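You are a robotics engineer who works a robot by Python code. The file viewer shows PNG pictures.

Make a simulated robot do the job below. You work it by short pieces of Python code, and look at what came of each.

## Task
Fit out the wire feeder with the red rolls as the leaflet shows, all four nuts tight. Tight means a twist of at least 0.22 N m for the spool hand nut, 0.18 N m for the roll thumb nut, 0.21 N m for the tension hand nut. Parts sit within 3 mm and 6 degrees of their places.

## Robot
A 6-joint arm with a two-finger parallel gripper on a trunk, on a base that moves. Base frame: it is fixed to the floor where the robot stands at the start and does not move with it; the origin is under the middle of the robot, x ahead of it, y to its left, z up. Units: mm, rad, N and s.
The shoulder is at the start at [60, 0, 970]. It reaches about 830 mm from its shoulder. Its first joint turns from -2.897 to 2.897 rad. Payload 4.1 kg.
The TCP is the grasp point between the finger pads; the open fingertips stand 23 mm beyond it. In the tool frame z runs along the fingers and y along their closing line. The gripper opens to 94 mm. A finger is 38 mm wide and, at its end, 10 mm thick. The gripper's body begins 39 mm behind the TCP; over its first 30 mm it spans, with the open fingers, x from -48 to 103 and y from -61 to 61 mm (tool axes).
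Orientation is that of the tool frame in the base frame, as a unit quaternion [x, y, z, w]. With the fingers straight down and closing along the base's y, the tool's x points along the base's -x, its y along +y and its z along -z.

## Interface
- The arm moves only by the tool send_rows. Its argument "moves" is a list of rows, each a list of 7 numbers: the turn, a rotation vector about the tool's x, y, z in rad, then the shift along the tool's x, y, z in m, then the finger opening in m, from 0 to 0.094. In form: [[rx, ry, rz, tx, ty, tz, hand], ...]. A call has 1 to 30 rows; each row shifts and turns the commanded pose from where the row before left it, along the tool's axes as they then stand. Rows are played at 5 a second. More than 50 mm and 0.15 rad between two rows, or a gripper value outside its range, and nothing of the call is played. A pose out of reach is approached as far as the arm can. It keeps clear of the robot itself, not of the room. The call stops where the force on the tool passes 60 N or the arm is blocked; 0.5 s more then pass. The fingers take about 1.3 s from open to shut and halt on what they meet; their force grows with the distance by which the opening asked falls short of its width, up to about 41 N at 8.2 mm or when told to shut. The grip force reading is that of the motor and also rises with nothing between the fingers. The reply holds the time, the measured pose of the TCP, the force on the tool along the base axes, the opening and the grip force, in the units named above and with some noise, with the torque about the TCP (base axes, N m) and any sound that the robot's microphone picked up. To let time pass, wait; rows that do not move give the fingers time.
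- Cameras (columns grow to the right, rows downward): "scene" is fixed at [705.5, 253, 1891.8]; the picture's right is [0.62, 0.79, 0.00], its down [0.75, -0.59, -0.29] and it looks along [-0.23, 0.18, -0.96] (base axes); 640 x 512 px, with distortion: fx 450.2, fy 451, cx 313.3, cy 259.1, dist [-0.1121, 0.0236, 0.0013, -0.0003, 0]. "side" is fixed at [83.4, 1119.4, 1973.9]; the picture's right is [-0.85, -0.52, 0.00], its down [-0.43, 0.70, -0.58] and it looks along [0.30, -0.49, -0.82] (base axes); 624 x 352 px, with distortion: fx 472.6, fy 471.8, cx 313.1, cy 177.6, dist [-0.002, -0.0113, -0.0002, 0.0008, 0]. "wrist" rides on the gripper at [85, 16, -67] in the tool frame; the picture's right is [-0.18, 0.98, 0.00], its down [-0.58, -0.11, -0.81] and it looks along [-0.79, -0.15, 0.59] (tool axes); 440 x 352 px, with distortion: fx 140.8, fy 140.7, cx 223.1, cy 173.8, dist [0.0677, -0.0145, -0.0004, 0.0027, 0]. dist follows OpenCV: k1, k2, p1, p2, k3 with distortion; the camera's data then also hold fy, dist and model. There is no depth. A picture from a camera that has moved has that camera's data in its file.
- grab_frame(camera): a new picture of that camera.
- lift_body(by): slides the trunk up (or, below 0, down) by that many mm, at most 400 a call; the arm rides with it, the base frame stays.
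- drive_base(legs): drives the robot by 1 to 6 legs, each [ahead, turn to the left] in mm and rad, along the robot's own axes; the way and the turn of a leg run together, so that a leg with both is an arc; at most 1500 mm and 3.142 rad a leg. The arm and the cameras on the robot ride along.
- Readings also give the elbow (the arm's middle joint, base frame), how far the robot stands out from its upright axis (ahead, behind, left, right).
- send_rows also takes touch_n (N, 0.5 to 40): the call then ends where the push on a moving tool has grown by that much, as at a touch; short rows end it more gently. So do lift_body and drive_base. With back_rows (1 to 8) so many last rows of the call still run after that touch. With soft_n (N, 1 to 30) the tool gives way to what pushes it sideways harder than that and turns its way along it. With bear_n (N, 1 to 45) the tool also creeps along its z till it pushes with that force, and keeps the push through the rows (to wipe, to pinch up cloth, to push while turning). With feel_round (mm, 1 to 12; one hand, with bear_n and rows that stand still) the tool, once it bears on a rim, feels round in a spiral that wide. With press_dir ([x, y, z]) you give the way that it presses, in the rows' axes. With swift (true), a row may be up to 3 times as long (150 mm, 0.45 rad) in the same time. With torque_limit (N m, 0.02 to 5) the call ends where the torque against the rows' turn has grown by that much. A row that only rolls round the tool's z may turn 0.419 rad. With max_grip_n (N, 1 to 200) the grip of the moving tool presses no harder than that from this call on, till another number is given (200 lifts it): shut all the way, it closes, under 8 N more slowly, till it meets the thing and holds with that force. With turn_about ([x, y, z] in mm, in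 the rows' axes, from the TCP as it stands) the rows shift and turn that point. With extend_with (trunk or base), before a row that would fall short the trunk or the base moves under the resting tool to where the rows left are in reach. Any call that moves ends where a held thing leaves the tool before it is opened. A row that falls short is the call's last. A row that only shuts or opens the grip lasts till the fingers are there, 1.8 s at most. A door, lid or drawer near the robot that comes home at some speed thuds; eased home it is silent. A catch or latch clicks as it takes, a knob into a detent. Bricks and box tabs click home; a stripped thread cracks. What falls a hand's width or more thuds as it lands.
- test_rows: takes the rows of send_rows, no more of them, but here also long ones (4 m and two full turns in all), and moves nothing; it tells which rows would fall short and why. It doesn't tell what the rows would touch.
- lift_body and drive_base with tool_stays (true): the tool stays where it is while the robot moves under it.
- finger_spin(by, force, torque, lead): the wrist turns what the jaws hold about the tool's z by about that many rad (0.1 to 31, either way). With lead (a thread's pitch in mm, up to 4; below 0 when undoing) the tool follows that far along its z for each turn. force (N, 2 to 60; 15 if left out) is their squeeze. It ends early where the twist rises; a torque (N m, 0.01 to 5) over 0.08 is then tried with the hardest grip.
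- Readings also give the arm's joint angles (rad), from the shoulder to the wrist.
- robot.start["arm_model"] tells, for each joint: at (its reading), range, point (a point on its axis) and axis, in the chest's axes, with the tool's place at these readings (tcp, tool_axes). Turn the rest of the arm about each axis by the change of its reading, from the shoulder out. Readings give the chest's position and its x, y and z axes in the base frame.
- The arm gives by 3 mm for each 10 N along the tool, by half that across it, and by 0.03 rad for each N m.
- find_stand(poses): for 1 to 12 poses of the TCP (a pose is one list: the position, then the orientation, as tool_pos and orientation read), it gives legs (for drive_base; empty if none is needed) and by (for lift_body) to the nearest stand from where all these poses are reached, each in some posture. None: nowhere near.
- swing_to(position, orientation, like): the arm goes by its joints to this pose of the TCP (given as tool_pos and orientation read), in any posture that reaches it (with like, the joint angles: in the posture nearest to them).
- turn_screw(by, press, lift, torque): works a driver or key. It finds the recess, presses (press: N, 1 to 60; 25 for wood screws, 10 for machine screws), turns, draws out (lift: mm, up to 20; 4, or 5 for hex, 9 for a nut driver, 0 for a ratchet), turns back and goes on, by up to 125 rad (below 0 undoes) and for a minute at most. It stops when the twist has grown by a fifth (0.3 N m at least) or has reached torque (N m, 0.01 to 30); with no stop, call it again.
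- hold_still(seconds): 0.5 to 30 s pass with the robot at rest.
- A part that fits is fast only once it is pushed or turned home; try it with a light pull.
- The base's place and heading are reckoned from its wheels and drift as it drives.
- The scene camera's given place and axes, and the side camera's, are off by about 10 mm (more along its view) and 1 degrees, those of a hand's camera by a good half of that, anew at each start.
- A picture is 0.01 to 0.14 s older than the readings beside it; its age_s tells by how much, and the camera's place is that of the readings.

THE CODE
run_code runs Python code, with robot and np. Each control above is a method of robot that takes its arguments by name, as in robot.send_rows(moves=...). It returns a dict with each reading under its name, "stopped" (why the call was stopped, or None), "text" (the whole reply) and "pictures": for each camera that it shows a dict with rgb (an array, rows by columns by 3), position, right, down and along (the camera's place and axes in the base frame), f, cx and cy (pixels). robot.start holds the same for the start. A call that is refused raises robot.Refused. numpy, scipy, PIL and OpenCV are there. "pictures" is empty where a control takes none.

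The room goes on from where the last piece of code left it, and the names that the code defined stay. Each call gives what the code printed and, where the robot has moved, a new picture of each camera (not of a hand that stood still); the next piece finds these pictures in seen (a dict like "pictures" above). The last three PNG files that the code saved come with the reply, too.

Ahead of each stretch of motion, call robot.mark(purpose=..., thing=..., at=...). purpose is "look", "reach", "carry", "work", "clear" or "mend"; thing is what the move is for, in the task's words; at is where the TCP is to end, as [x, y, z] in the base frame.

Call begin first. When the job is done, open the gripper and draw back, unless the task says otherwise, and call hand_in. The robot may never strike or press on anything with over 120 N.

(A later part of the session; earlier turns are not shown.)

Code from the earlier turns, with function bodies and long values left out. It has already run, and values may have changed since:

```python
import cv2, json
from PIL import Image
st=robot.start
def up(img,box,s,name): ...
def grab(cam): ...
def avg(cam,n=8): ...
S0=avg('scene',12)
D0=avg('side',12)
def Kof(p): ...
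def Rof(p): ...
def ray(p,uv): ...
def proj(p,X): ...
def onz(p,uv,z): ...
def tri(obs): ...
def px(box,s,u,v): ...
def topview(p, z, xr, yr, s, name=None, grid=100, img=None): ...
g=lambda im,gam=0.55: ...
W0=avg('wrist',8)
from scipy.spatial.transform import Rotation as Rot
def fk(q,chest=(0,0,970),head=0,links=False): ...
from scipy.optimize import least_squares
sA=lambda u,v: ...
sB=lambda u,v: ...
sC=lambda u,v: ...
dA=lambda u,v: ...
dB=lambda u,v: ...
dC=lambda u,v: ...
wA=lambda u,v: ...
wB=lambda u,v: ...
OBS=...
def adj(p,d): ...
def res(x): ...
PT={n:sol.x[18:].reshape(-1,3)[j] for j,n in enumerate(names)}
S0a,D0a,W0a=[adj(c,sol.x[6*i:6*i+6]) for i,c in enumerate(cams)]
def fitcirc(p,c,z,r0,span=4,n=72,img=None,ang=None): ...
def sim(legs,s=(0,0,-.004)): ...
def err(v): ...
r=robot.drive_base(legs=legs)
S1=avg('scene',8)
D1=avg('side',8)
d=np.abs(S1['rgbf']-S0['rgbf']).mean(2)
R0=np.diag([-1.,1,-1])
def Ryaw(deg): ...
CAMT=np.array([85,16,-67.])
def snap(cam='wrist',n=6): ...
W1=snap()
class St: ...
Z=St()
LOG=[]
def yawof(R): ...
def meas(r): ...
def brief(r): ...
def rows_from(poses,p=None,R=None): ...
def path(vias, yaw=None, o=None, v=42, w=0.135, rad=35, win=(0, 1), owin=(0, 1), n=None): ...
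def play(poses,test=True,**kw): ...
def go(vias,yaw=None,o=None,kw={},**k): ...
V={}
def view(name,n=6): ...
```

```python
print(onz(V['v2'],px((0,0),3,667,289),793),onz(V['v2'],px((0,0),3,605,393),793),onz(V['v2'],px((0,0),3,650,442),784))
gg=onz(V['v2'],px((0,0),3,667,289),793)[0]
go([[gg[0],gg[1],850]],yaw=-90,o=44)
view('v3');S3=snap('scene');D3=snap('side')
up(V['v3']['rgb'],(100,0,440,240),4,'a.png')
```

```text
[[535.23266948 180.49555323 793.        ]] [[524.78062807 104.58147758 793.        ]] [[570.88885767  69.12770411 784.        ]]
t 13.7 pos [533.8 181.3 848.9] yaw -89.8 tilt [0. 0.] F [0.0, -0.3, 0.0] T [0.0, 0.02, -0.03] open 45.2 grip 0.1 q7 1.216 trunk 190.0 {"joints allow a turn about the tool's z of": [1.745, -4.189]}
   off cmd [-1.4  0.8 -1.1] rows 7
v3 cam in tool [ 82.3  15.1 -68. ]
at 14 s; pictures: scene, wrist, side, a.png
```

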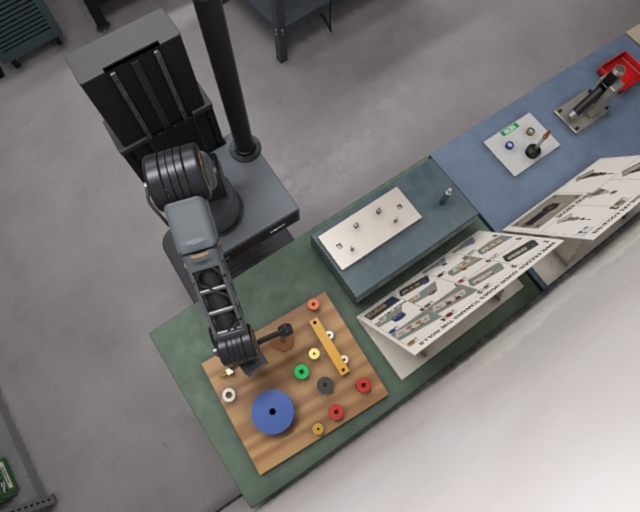

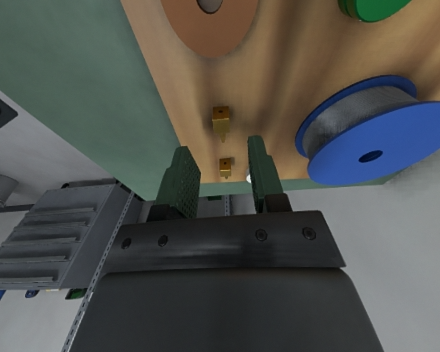

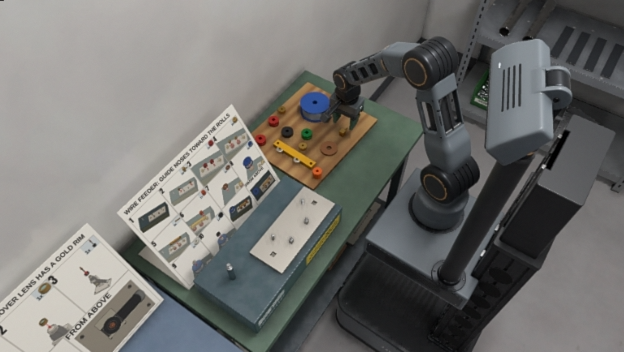

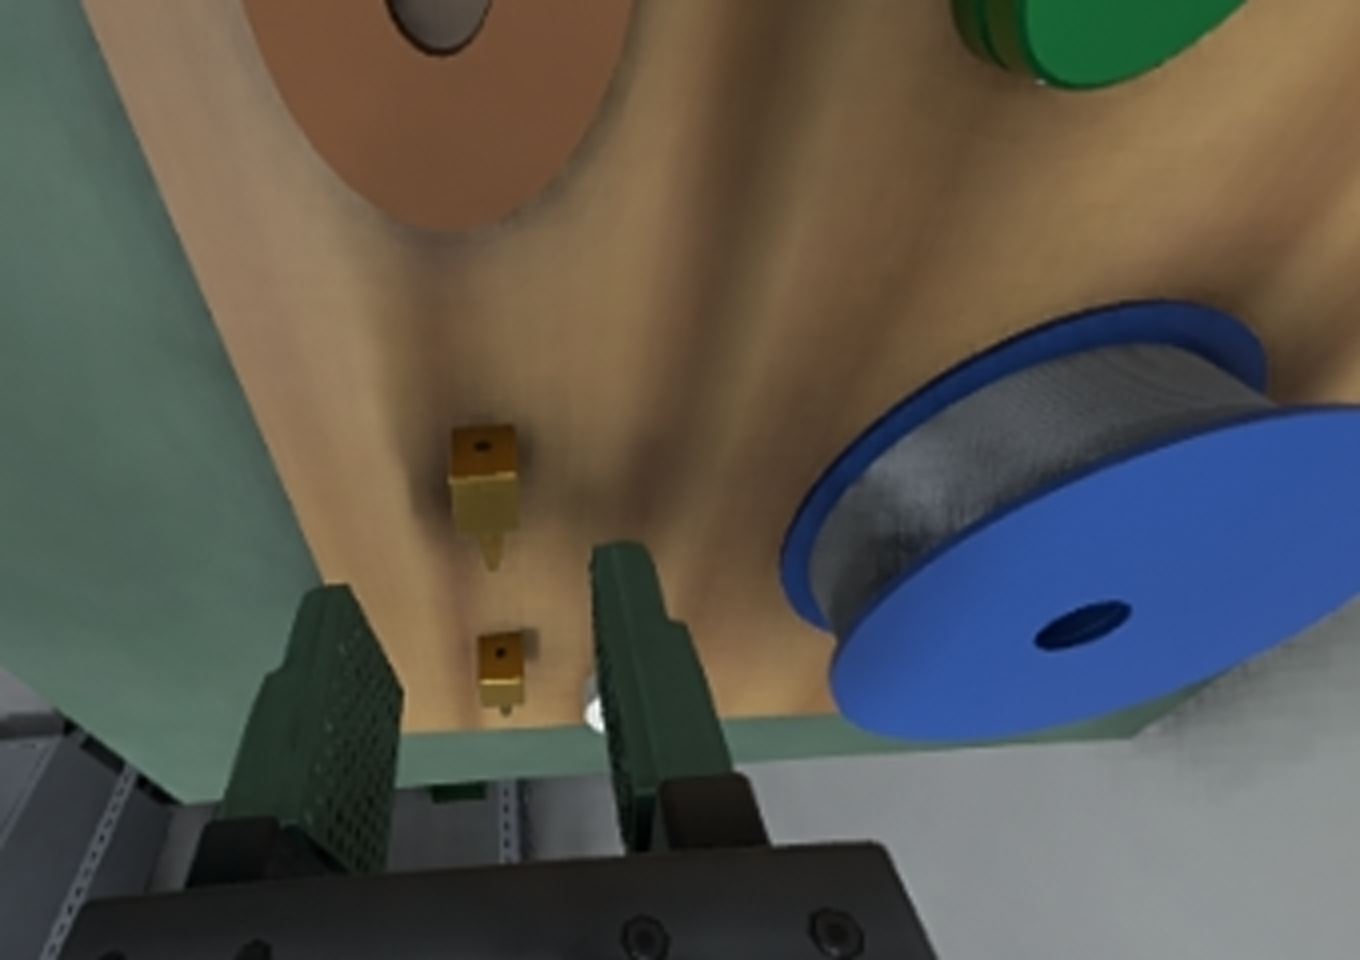

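```python
for n,p in V.items():
    print(n,'axes in meas tool',(Rof(p)@p['tR']).round(4).tolist())
    print('   cam in cmd',(p['cR'].T@(p['position']-p['cp'])).round(1), 'in fk', (lambda a:(a[1].T@(p['position']-a[0])).round(1))(fk(p['q'],np.array([96.2,323.4,968.4]),-.0707)))
print((Rof(W0)@R0).round(4))
up(V['v2']['rgb'],(160,0,440,170),5,'a.png')
up(V['v1']['rgb'],(140,0,330,150),7,'b.png')
up(g(V['v3']['rgbf'],.7),(160,95,290,225),9,'c.png')
```

```text
v1 axes in meas tool [[-0.1846, 0.9828, 0.0008], [-0.5812, -0.1084, -0.8065], [-0.7926, -0.1494, 0.5912]]
   cam in cmd [ 84.1  13.9 -66.9] in fk [ 84.2  13.8 -68.7]
v2 axes in meas tool [[-0.1834, 0.983, 0.0005], [-0.5819, -0.1081, -0.8061], [-0.7924, -0.1481, 0.5919]]
   cam in cmd [ 85.5  12.9 -65.8] in fk [ 83.9  13.6 -69.6]
v3 axes in meas tool [[-0.1844, 0.9829, -0.0017], [-0.5806, -0.1103, -0.8066], [-0.793, -0.1478, 0.591]]
   cam in cmd [ 83.2  13.4 -66.9] in fk [ 81.7  15.1 -69.1]
[[-1.859e-01  9.826e-01 -6.000e-04]
 [-5.807e-01 -1.103e-01 -8.066e-01]
 [-7.926e-01 -1.497e-01  5.911e-01]]
at 14 s; pictures: a.png, b.png, c.png
```

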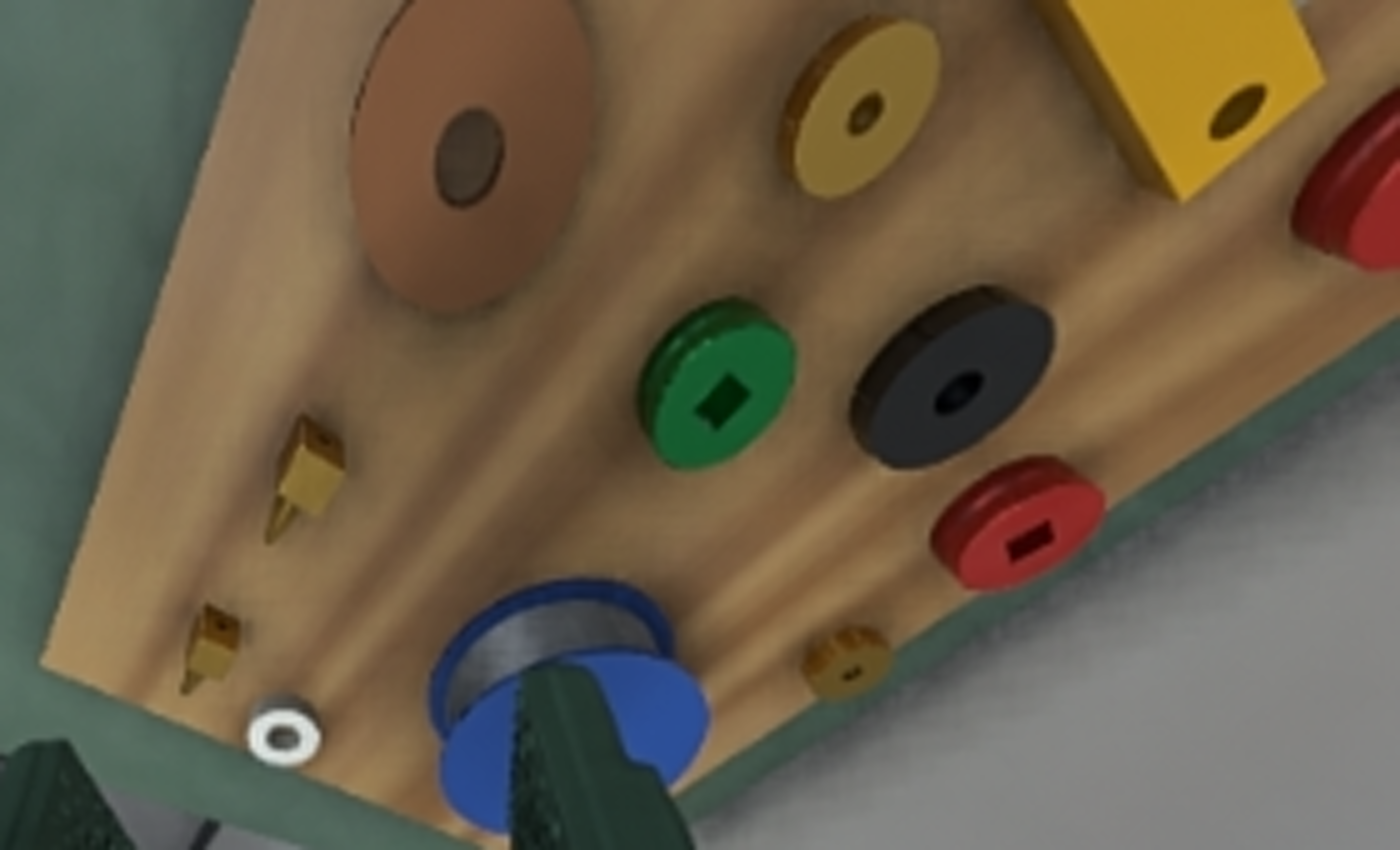

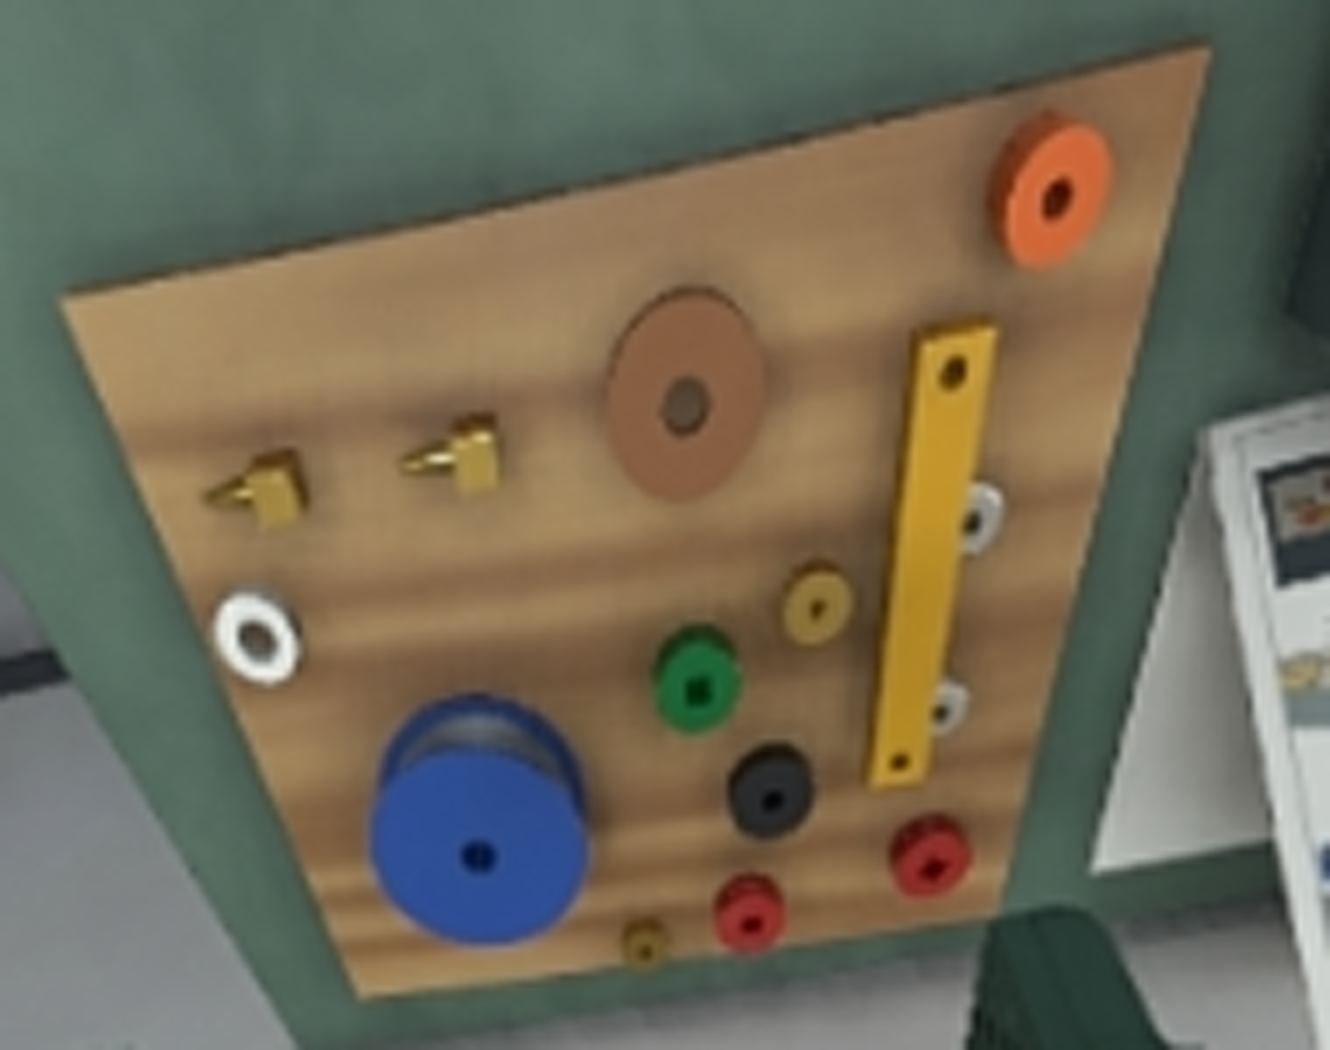

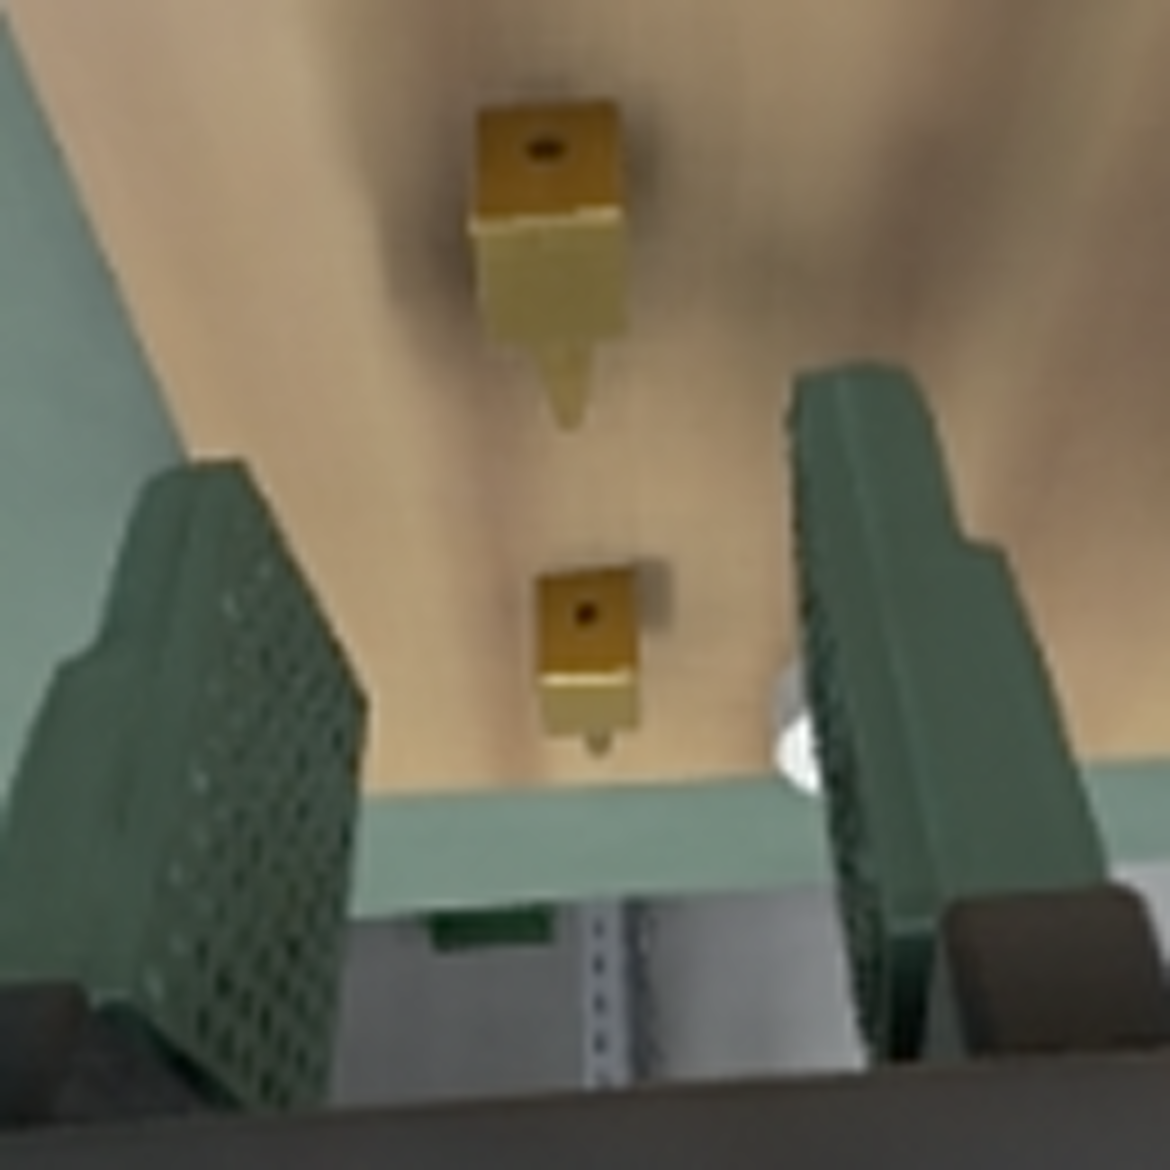

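```python
for i in range(4):
    r=robot.hold_still(seconds=.5);p=grab('wrist');print(r['tool_pos'],r['orientation'],r['joint angles'],r['chest position'],r['opening'],r['wrist_force'],p['position'],p['right'],p['along'])
print(V['v3']['position'],V['v3']['right'],Z.p)
```

```text
[533.8, 181.3, 848.8] [0.706, 0.709, 0.0, 0.0] [0.278, 0.367, 0.0, 2.026, 0.002, 0.745, 1.216] [95.9, 323.4, 968.4] 44.1 [-0.3, -0.1, -0.1] [548.6 263.7 916.9] [ 0.9836 -0.1804  0.0017] [-0.1445 -0.7936 -0.591 ]
[533.8, 181.3, 848.9] [0.706, 0.709, 0.0, 0.0] [0.278, 0.367, 0.0, 2.026, 0.002, 0.745, 1.216] [95.9, 323.4, 968.4] 44.1 [0.7, 0.0, -0.2] [548.6 263.6 916.9] [ 0.9836 -0.1804  0.0018] [-0.1444 -0.7936 -0.591 ]
[533.8, 181.3, 848.9] [0.706, 0.709, 0.0, 0.0] [0.278, 0.367, 0.0, 2.026, 0.002, 0.745, 1.216] [95.9, 323.4, 968.4] 44.1 [-0.2, -0.4, 0.1] [548.6 263.6 916.9] [ 0.9836 -0.1804  0.0018] [-0.1444 -0.7936 -0.591 ]
[533.8, 181.3, 848.9] [0.706, 0.709, 0.0, 0.0] [0.278, 0.367, 0.0, 2.026, 0.002, 0.745, 1.216] [95.9, 323.4, 968.4] 44.1 [-0.6, -0.2, -0.2] [548.6 263.6 916.9] [ 0.9836 -0.1804  0.0018] [-0.1444 -0.7936 -0.591 ]
[548.6 263.7 916.9] [ 0.9837 -0.1802  0.0017] [535.23266948 180.49555323 850.        ]
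at 16 s; pictures: scene, wrist, side
```

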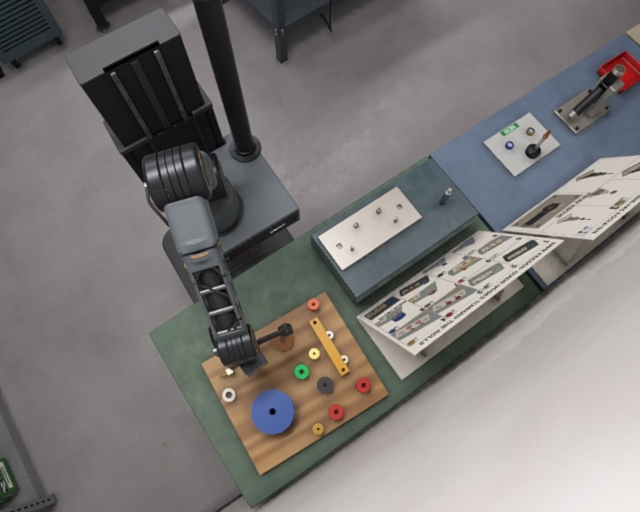

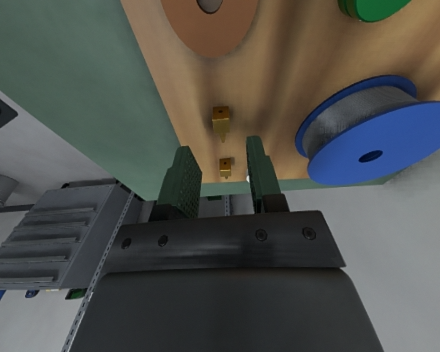

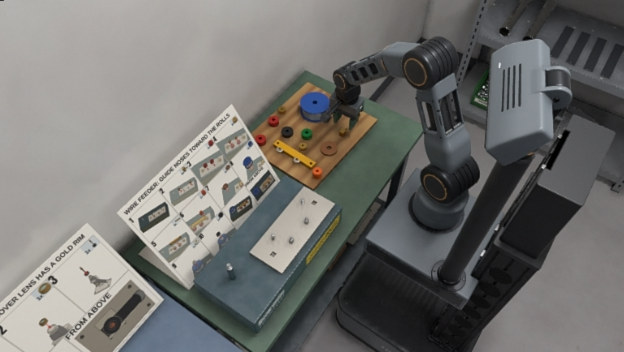

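```python
Z.r=r;view('v3',8)
a1=lambda u,v:px((140,0),7,u,v);a2=lambda u,v:px((160,0),5,u,v);a3=lambda u,v:px((100,0),4,u,v);a3c=lambda u,v:px((160,95),9,u,v)
O={}
for n,(s,d,w) in OBS.items():
    O[n]={k:v for k,v in (('S',s),('D',d),('v0',w)) if v is not None}
for n,q in dict(spool=(478,857),white=(257,639),green=(698,691),black=(772,799),redA=(751,923),redB=(933,867),nutA=(817,608),nutB=(645,950),disc=(684,405),orange=(1057,199),bar1=(953,372),bar2=(899,762),g1=(278,502),g2=(479,463),bd1=(60,298),bd2=(1213,46),bd3=(360,1000),leafBR=(1205,427)).items(): O[n]['v1']=a1(*q)
for n,q in dict(white=(283,737),green=(722,402),black=(958,392),redA=(1030,543),nutA=(866,114),nutB=(852,673),disc=(469,158),bar2=(1238,112),g1=(211,659),g2=(312,484),bd1=(40,663)).items(): O[n]['v2']=a2(*q)
O['spool']['v3']=a3(1083,626);O['g2']['v3']=a3c(551,283);O['g1']['v3']=a3c(589,706)
O['benchBR']={'S':(252,507),'D':(306,70),'v3':a3(1137,738),'v0':wA(229,771),'v1':px((135,0),5,245,755)}
O['benchFR']['v3']=a3(187,803);O['benchFR']['v2']=px((0,0),3,265,383)
O['bd1']['v3']=None;del O['bd1']['v3']
V['v0']=dict(W0);V['v0']['tp']=np.array(st['tool_pos']);V['v0']['tR']=Rot.from_quat(st['orientation']).as_matrix()
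CA=np.array([[-0.1846,0.9828,0],[-0.5811,-0.1092,-0.8065],[-0.7926,-0.1489,0.5913]]);U,_,Vt=np.linalg.svd(CA);CA=U@Vt
def toolpose(p,mode='cam'):
    U,_,Vt=np.linalg.svd(Rof(p).T@CA);R=U@Vt
    return (p['position']-R@CAMT if mode=='cam' else p['tp']),R
def wcam(p,he,dv=np.zeros(6),mode='cam',tp=None):
    t,R=toolpose(p,mode) if tp is None else tp
    t=t+dv[:3];R=Rot.from_rotvec(dv[3:]).as_matrix()@R
    q=dict(p);q['position']=t+R@(CAMT+he[:3]);A=(R@Rot.from_rotvec(he[3:]).as_matrix()@CA.T).T
    q['right'],q['down'],q['along']=A;q['T_p'],q['T_R']=t,R;return q
GROUPS=[['bd1','bd2','bd3','bd4'],['plate1','plate2','plate3','plate4','sockR','sockL'],['redA','redB','green'],['nutA','nutB'],['g1','g2'],['bar1','bar2'],['leafTL','leafTR']]
FING=[] # (view, tool point, pixel)
def bundle(mode='cam',sig=.4,init=None,verbose=True):
    names=list(O);views=sorted({k for o in O.values() for k in o if k not in'SD'})
    X0=np.array([(init[n] if init and n in init else PT[n]+[-8,-14,0] if n in PT else tri([({'S':S0a,'D':D0a}.get(k) or V[k],u) for k,u in O[n].items()])[0]) for n in names])
    nv=len(views)
    def cams(x):
        c={'S':adj(S0,x[6:12]),'D':adj(D0,x[12:18])}
        for i,v in enumerate(views): c[v]=wcam(V[v],x[:6],x[18+6*i:24+6*i],mode)
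        return c
    idx={k:[j for j,n in enumerate(names) if k in O[n]] for k in ['S','D']+views}
    uv={k:np.array([O[names[j]][k] for j in idx[k]]) for k in idx}
    sg={k:np.array([1. if names[j].startswith(('bench','leaf')) else .25 for j in idx[k]])[:,None] for k in idx}
    def res(x):
        c=cams(x);X=x[18+6*nv:].reshape(-1,3);r=[((proj(c[k],X[idx[k]])-uv[k])/sg[k]).ravel() for k in idx]
        r+=[x[:3]/5,x[3:6]/.01,x[6:9]/20,x[9:12]/.025,x[12:15]/20,x[15:18]/.025]
        for i,v in enumerate(views):
            r.append(x[18+6*i:24+6*i]/(np.array([30,30,1,.002,.002,.05]) if v=='v0' else np.array([sig]*3+[.0015]*3)))
        for grp in GROUPS:
            z=np.array([X[names.index(n),2] for n in grp if n in names]);r.append((z-z.mean())/.2)
        for v,P_,u in FING:
            q=wcam(V[v],x[:6]);r.append((proj(q,q['T_p']+q['T_R']@np.array(P_))[0]-u)/.7)
        return np.concatenate(r)
    s=least_squares(res,np.r_[np.zeros(18+6*nv),X0.ravel()],loss='soft_l1',x_scale='jac')
    cov=np.linalg.pinv(s.jac.T@s.jac);sd=np.sqrt(np.diag(cov))
    X=s.x[18+6*nv:].reshape(-1,3);out=St();out.he=s.x[:6];out.c=cams(s.x);out.P={n:X[j] for j,n in enumerate(names)};out.sd={n:sd[18+6*nv+3*j:][:3] for j,n in enumerate(names)};out.cost=s.cost
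    if verbose:
        print(mode,'cost',round(s.cost,1),'he',s.x[:6].round(4),'sd',sd[:6].round(4))
        for i,v in enumerate(views): print('  ',v,s.x[18+6*i:24+6*i].round(4))
        for k in idx:
            e=np.linalg.norm(proj(out.c[k],X[idx[k]])-uv[k],axis=1);print('  ',k,'med %.2f'%np.median(e),[(names[j],round(ee,1)) for j,ee in zip(idx[k],e) if ee>.7])
    return out
np.set_printoptions(suppress=True,linewidth=160)
Bt=bundle('tool');Bc=bundle('cam')
for n in Bc.P: print(n,Bc.P[n].round(1),Bc.sd[n].round(1),Bt.P[n].round(1))
```

```text
v3 cam in tool [ 82.2  15.1 -68. ]
tool cost 34.8 he [ 3.9524  2.1275  0.3417 -0.0093  0.0013 -0.0025] sd [1.2238 1.2574 4.8251 0.0024 0.0029 0.0085]
   v0 [-3.8395 -3.8273  0.0134 -0.0002  0.0009 -0.0067]
   v1 [ 0.0854 -0.0277 -0.0418  0.0001 -0.0005  0.0004]
   v2 [-0.191   0.1778  0.1095 -0.      0.      0.0003]
   v3 [ 0.0848 -0.134  -0.0696  0.     -0.0001 -0.0007]
   S med 0.11 []
   D med 0.15 [('leafTR', np.float64(0.8)), ('leafBR', np.float64(1.8)), ('benchFR', np.float64(1.2)), ('benchBR', np.float64(1.4))]
   v0 med 0.22 [('benchBR', np.float64(0.8))]
   v1 med 0.14 [('leafBR', np.float64(0.8))]
   v2 med 0.17 []
   v3 med 0.16 []
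cam cost 37.4 he [ 3.9927  2.0327  0.37   -0.0111  0.0011 -0.0007] sd [1.2677 1.3018 4.8273 0.0025 0.003  0.0084]
   v0 [-4.5659 -2.1645 -0.1165 -0.0004  0.0009 -0.0067]
   v1 [-0.223   0.0888  0.0188  0.0007  0.0008  0.0005]
   v2 [ 0.4225 -0.6702  0.034  -0.0018 -0.0007 -0.0001]
   v3 [-0.1042  0.3574 -0.0348  0.0001  0.     -0.0003]
   S med 0.11 []
   D med 0.14 [('leafTR', np.float64(0.8)), ('leafBR', np.float64(1.7)), ('benchFR', np.float64(1.1)), ('benchBR', np.float64(1.3))]
   v0 med 0.27 [('benchBR', np.float64(0.8))]
   v1 med 0.16 [('leafBR', np.float64(0.8))]
   v2 med 0.14 []
   v3 med 0.17 [('benchFR', np.float64(1.0))]
spool [665.4 145.6 824.7] [1.3 1.8 4.9] [667.4 146.9 822.7]
white [570.1  81.5 791.7] [1.4 1.3 5. ] [571.4  81.9 789.1]
green [632.1 253.3 799.8] [1.3 1.5 5. ] [633.5 254.8 797.2]
black [690.8 279.2 797.4] [1.5 2.  5. ] [692.4 281.  794.7]
redA [755.3 261.9 799.9] [1.6 2.4 5. ] [757.3 263.7 797.2]
redB [746.6 351.4 799.8] [2.  2.4 5. ] [748.4 353.7 797.2]
nutA [616.  303.9 795.6] [1.4 1.5 5. ] [617.2 305.6 792.9]
nutB [760.4 204.7 795.4] [1.5 2.5 5. ] [762.5 206.2 792.7]
disc [542.  263.7 789.7] [1.2 1.1 5. ] [542.8 265.1 787.2]
orange [520.1 375.3 810.4] [1.8 1.2 5. ] [520.5 377.4 807.7]
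bar1 [556.6 351.6 796. ] [1.7 1.2 5. ] [557.3 353.6 793.3]
bar2 [689.3 336.  796. ] [1.8 2.  5. ] [690.8 338.  793.3]
g1 [526.9 116.  801.9] [1.2 1.1 4.9] [527.8 116.6 799.5]
g2 [535.3 189.5 802. ] [1.  1.1 4.9] [536.1 190.7 799.6]
bd1 [466.3  67.6 779.8] [1.4 1.2 5. ] [467.1  67.7 777.2]
bd2 [507.2 422.1 779.8] [2.2 1.4 5. ] [507.3 424.3 777.2]
bd3 [762.5  34.4 779.9] [2.1 2.6 5. ] [765.1  34.9 777.2]
bd4 [801.8 388.3 779.9] [2.3 2.9 5. ] [803.8 390.9 777.2]
plate1 [402.5 480.8 860.5] [2.7 1.7 5.1] [402.2 483.2 858.1]
plate2 [415.6 726.6 860.5] [4.7 2.3 5.1] [414.9 730.4 858.1]
plate3 [518.3 722.4 860.5] [4.6 2.2 5.1] [518.1 726.4 858. ]
plate4 [505.  475.3 860.5] [2.6 1.5 5.1] [505.3 477.8 858.1]
sockR [453.  506.1 860.5] [2.9 1.6 5.1] [452.9 508.8 858.1]
sockL [463.1 694.2 860.5] [4.4 2.1 5.1] [462.7 697.9 858.1]
spT [518.7 794.6 923.3] [5.2 2.4 5.2] [518.5 799.  921. ]
leafTL [ 775.1  854.  1029.7] [6.2 4.  5.8] [ 776.3  859.3 1027.9]
leafTR [ 755.9  441.3 1029.7] [3.4 3.3 5.8] [ 757.9  444.3 1027.9]
leafBR [606.7 446.  774.5] [2.9 2.6 6.2] [607.5 448.6 771.6]
benchFR [317.6  -1.6 764.7] [2.8 3.1 5.7] [317.8  -1.9 762.8]
benchBR [809.8 -26.  766.2] [3.  3.5 5.5] [812.8 -25.6 763.7]
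at 16 s; pictures: none, as the robot has not moved
```

```python
ims=[]
for v in('v1','v2','v3'):
    ims.append(cv2.resize(g(V[v]['rgbf'],.7)[120:225,115:325],None,fx=6,fy=6,interpolation=cv2.INTER_CUBIC))
Image.fromarray(np.vstack(ims[:2])).save('a.png');Image.fromarray(ims[2]).save('b.png')
for v in('v1','v2','v3'):
    q=wcam(V[v],Bc.he);o=V[v]['open']/2
    print(v,[((proj(q,q['T_p']+q['T_R']@np.array(P_))[0]-[115,120]+.5)*6-.5).round(0).tolist() for P_ in[(19,-o,23),(-19,-o,23),(19,o,23),(-19,o,23),(19,-o,-23),(19,o,-23)]])
```

```text
v1 [[274.0, 153.0], [393.0, 316.0], [984.0, 39.0], [951.0, 245.0], [163.0, 451.0], [1107.0, 350.0]]
v2 [[357.0, 141.0], [459.0, 308.0], [881.0, 57.0], [872.0, 255.0], [271.0, 439.0], [965.0, 365.0]]
v3 [[447.0, 127.0], [531.0, 299.0], [776.0, 75.0], [791.0, 266.0], [388.0, 426.0], [823.0, 379.0]]
at 16 s; pictures: a.png, b.png
```

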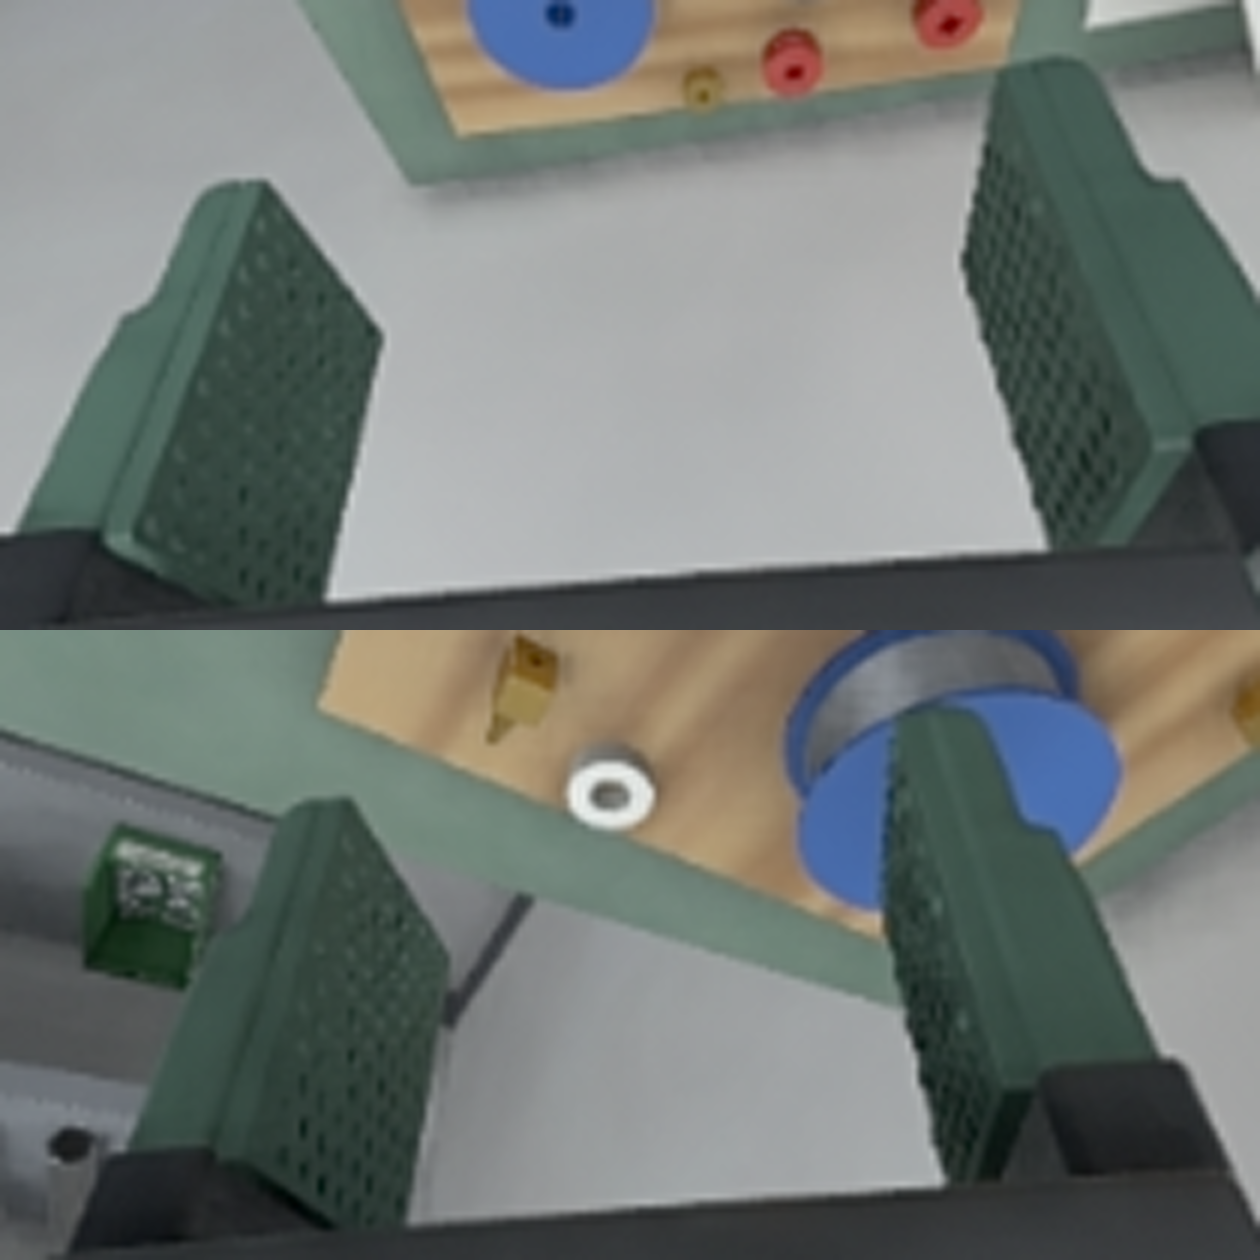

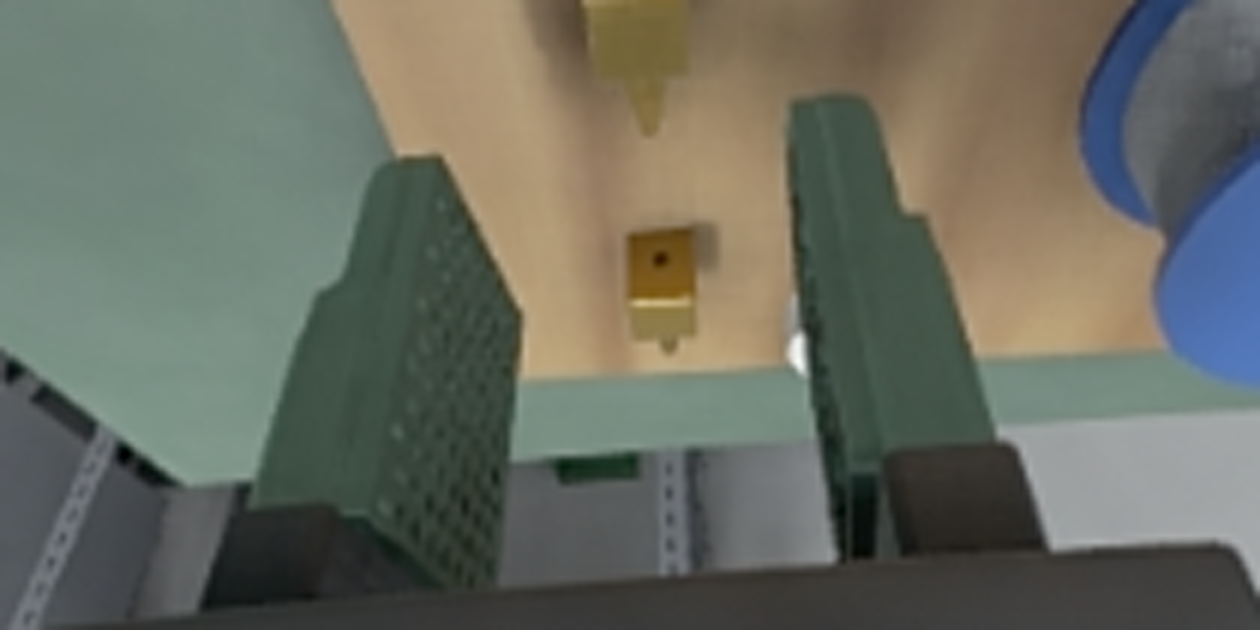

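```python
fp=lambda u,v:np.array(px((115,120),6,u,v))
raw={'v1':[(265,180),(384,337),(998,67),(961,262)],'v2':[(350,168),(450,330),(893,82),(882,275)],'v3':[(440,155),(523,320),(790,100),None]}
def setF(dy,hw=19,zt=23):
    FING.clear()
    for v,L in raw.items():
        o=V[v]['open']/2+dy
        for P_,u in zip([(hw,-o,zt),(-hw,-o,zt),(hw,o,zt),(-hw,o,zt)],L):
            if u: FING.append((v,P_,fp(*u)))
for dy in(0,.7):
    setF(dy);Bt=bundle('tool',init=Bt.P)
    print([ (proj(wcam(V[v],Bt.he),(lambda q:q['T_p']+q['T_R']@np.array(P_))(wcam(V[v],Bt.he)))[0]-u).round(1).tolist() for v,P_,u in FING])
    print(Bt.P['g2'],Bt.P['bd1'],Bt.sd['g2'])
ims=[]
for k,im in(('v3',V['v3']),('v2',V['v2']),('S',S0)):
    c=Bt.c[k];G=Bt.P['g2'];ims.append(topview(c,G[2],(G[0]-25,G[0]+25),(G[1]-40,G[1]+25),8,grid=10,img=g(im['rgbf'],.8)))
Image.fromarray(np.hstack(ims)).save('a.png')
```

```text
tool cost 41.6 he [ 3.4931  1.766   5.7834 -0.0095  0.002  -0.0027] sd [0.4705 0.574  0.4555 0.0019 0.0021 0.0054]
   v0 [-4.0271 -3.7395 -0.0215 -0.0002  0.0008 -0.0068]
   v1 [ 0.015  -0.0544 -0.0605  0.     -0.0002  0.0002]
   v2 [-0.222   0.2191  0.1085  0.      0.0001  0.0003]
   v3 [ 0.1923 -0.1375 -0.0408 -0.     -0.0002 -0.0006]
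   S med 0.12 []
   D med 0.15 [('leafTR', np.float64(0.8)), ('leafBR', np.float64(1.8)), ('benchFR', np.float64(1.2)), ('benchBR', np.float64(1.4))]
   v0 med 0.22 [('benchBR', np.float64(0.8))]
   v1 med 0.13 [('leafBR', np.float64(0.8))]
   v2 med 0.17 []
   v3 med 0.17 []
[[-0.2, -0.4], [0.6, 0.4], [-0.1, -0.4], [-0.0, 1.4], [-0.1, -0.5], [0.9, 0.2], [-0.4, 0.0], [-0.4, 0.9], [0.4, -0.5], [1.0, 0.4], [-1.3, -0.1]]
[535.99121852 190.38348594 794.2123827 ] [466.98609365  67.45538995 771.81961827] [0.46185495 0.66892883 0.96005738]
tool cost 38.0 he [ 4.7017  1.8493  4.7289 -0.0105  0.0003 -0.0033] sd [0.4654 0.5521 0.4374 0.002  0.0021 0.005 ]
   v0 [-3.4779 -3.765  -0.1242 -0.0006  0.0012 -0.0067]
   v1 [ 0.0987  0.005  -0.0003  0.0003 -0.0006  0.0005]
   v2 [-0.1359  0.2036  0.1095  0.      0.      0.0003]
   v3 [ 0.0278 -0.1997 -0.0882  0.     -0.     -0.0008]
   S med 0.10 []
   D med 0.14 [('leafTR', np.float64(0.8)), ('leafBR', np.float64(1.8)), ('benchFR', np.float64(1.2)), ('benchBR', np.float64(1.4))]
   v0 med 0.22 [('benchBR', np.float64(0.9))]
   v1 med 0.13 [('leafBR', np.float64(0.8))]
   v2 med 0.17 []
   v3 med 0.16 []
[[-0.2, -0.3], [0.4, 0.1], [0.0, -0.3], [0.1, 1.0], [-0.3, -0.3], [0.5, -0.0], [-0.0, 0.1], [-0.1, 0.5], [-0.0, -0.4], [0.5, 0.2], [-0.7, -0.0]]
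[536.0018932  191.14468847 795.09568496] [466.99421892  68.04912577 772.76714865] [0.42484677 0.67257064 0.95402187]
at 16 s; pictures: a.png
```

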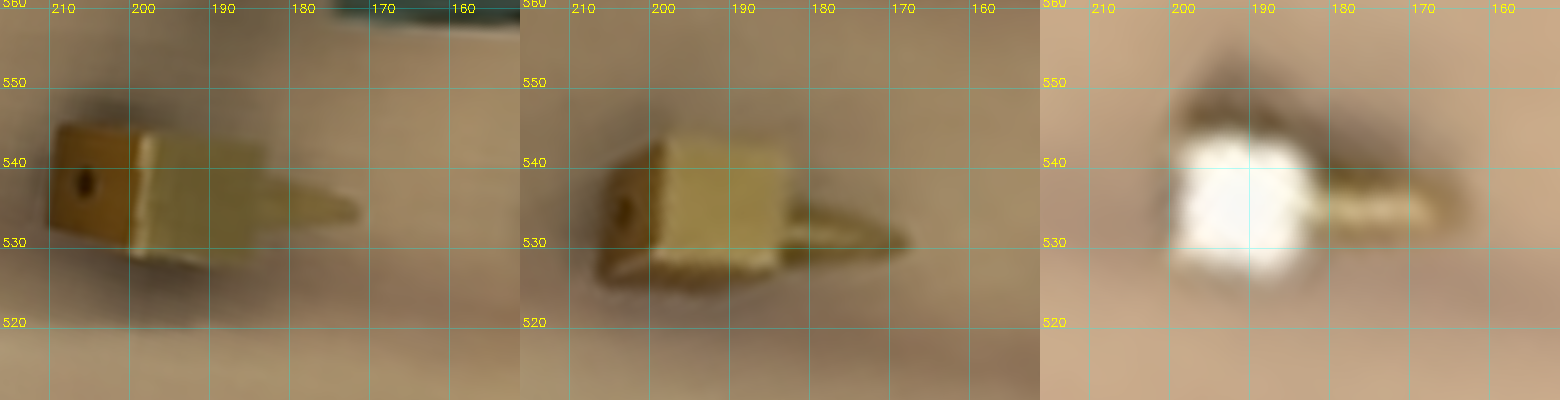

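```python
setF(.5);B=bundle('tool',init=Bt.P,verbose=False);HE=B.he;print(HE,B.P['g2'])
def cal(p): return wcam(p,HE,mode='tool')
def off(): return Z.p-meas(Z.r)[0]
def grip(o=0,n=1,**kw): return play([(Z.p,Z.R,o)]*n,test=False,**kw)
G=B.P['g2'];tgt=np.array([G[0],G[1],806])+off()
go([tgt+[0,0,18],tgt],yaw=-95.5,o=34,v=18,rad=10,win=(0,.6),owin=(0,.6))
view('v4');up(g(V['v4']['rgbf'],.7),(160,95,290,225),7,'a.png')
c=cal(V['v4']);topview(c,G[2],(G[0]-25,G[0]+25),(G[1]-40,G[1]+25),8,'b.png',grid=10,img=g(c['rgbf'],.8));print(c['T_p'])
```

```text
[ 4.35165402  1.82131002  5.0320321  -0.01017855  0.00079325 -0.00318324] [535.99685108 190.92544971 794.84424693]
t 16.9 pos [537.5 188.8 806.6] yaw -95.4 tilt [-0.16  0.01] F [0.5, 0.7, 0.7] T [0.02, 0.01, 0.0] open 34.2 grip 0.1 q7 1.337 trunk 190.0 {"joints allow a turn about the tool's z of": [1.571, -4.363]}
   off cmd [ 0.1 -1.3 -0.5] rows 4
v4 cam in tool [ 84.   14.2 -67.3]
[537.5 188.8 806.6]
at 17 s; pictures: scene, wrist, side, a.png, b.png
```

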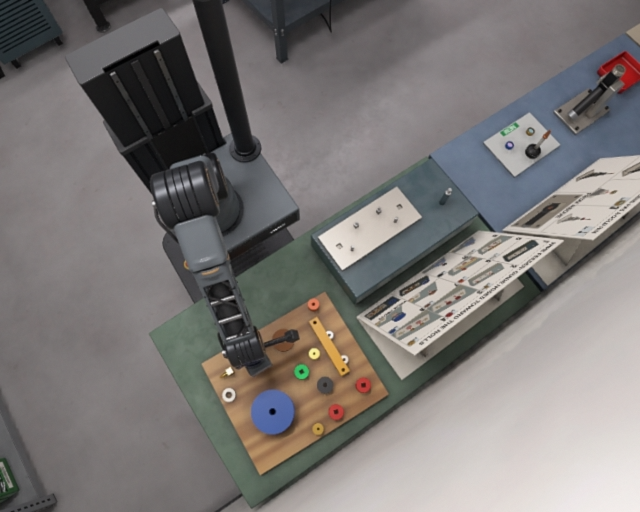

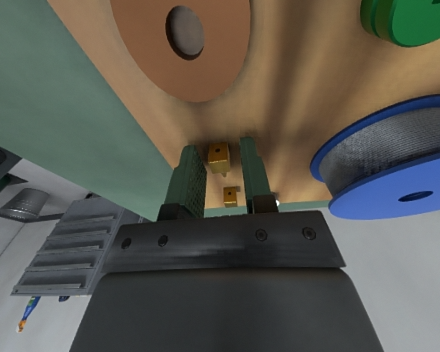

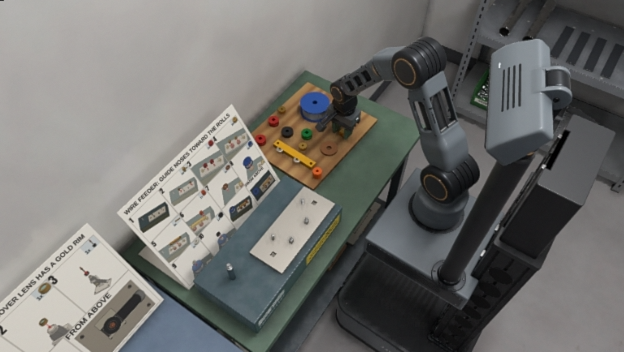

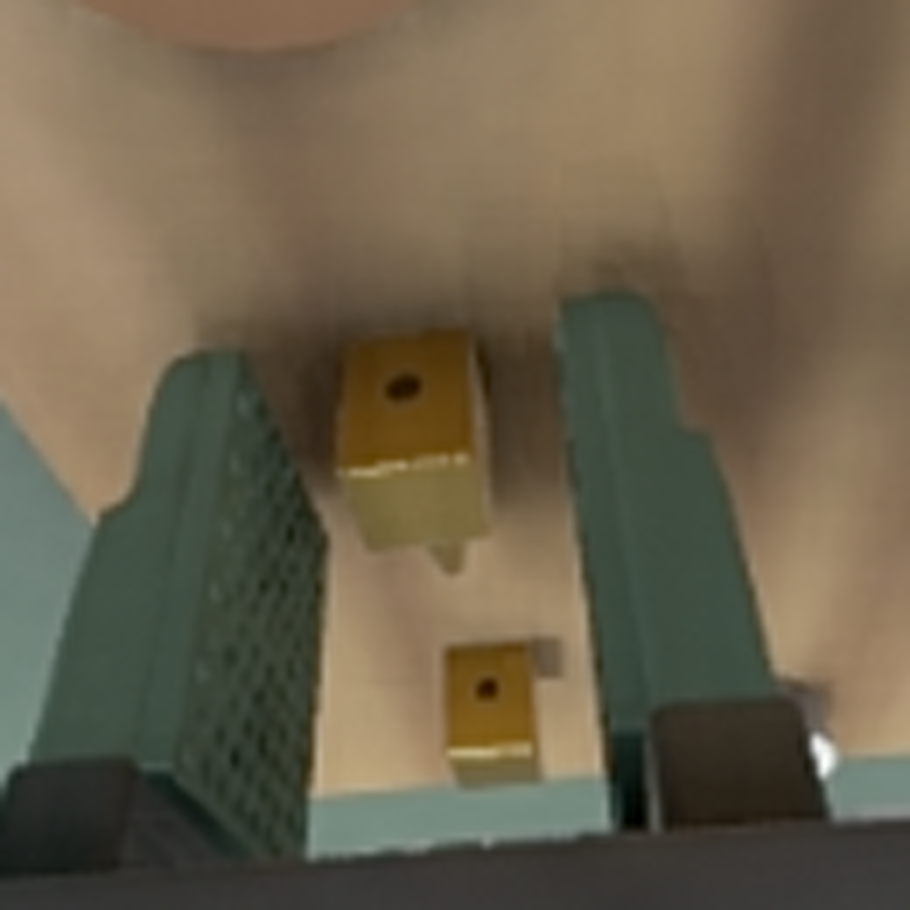

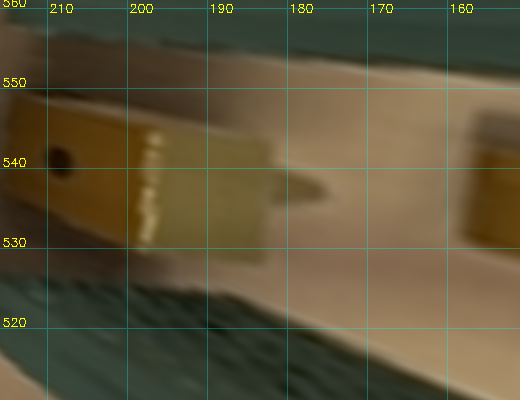

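```python
grip(0)
view('v5');up(g(V['v5']['rgbf'],.7),(170,115,270,215),9,'a.png')
# feeder features from the fixed cameras
up(S0['rgb'],(320,190,420,265),11,'b.png');up(D0['rgb'],(245,182,340,277),10,'c.png')
```

```text
t 17.9 pos [537.  188.5 806.6] yaw -95.4 tilt [-0.08 -0.08] F [0.4, 0.7, 0.5] T [0.01, -0.01, 0.0] open 14.8 grip 41.3 q7 1.337 trunk 190.0 {'mean force': [0.06, -0.2, 0.02], "joints allow a turn about the tool's z of": [1.571, -4.363]}
   off cmd [-0.4 -1.6 -0.5] rows 1
v5 cam in tool [ 82.8  16.4 -69. ]
at 18 s; pictures: scene, wrist, side, a.png, b.png, c.png
```

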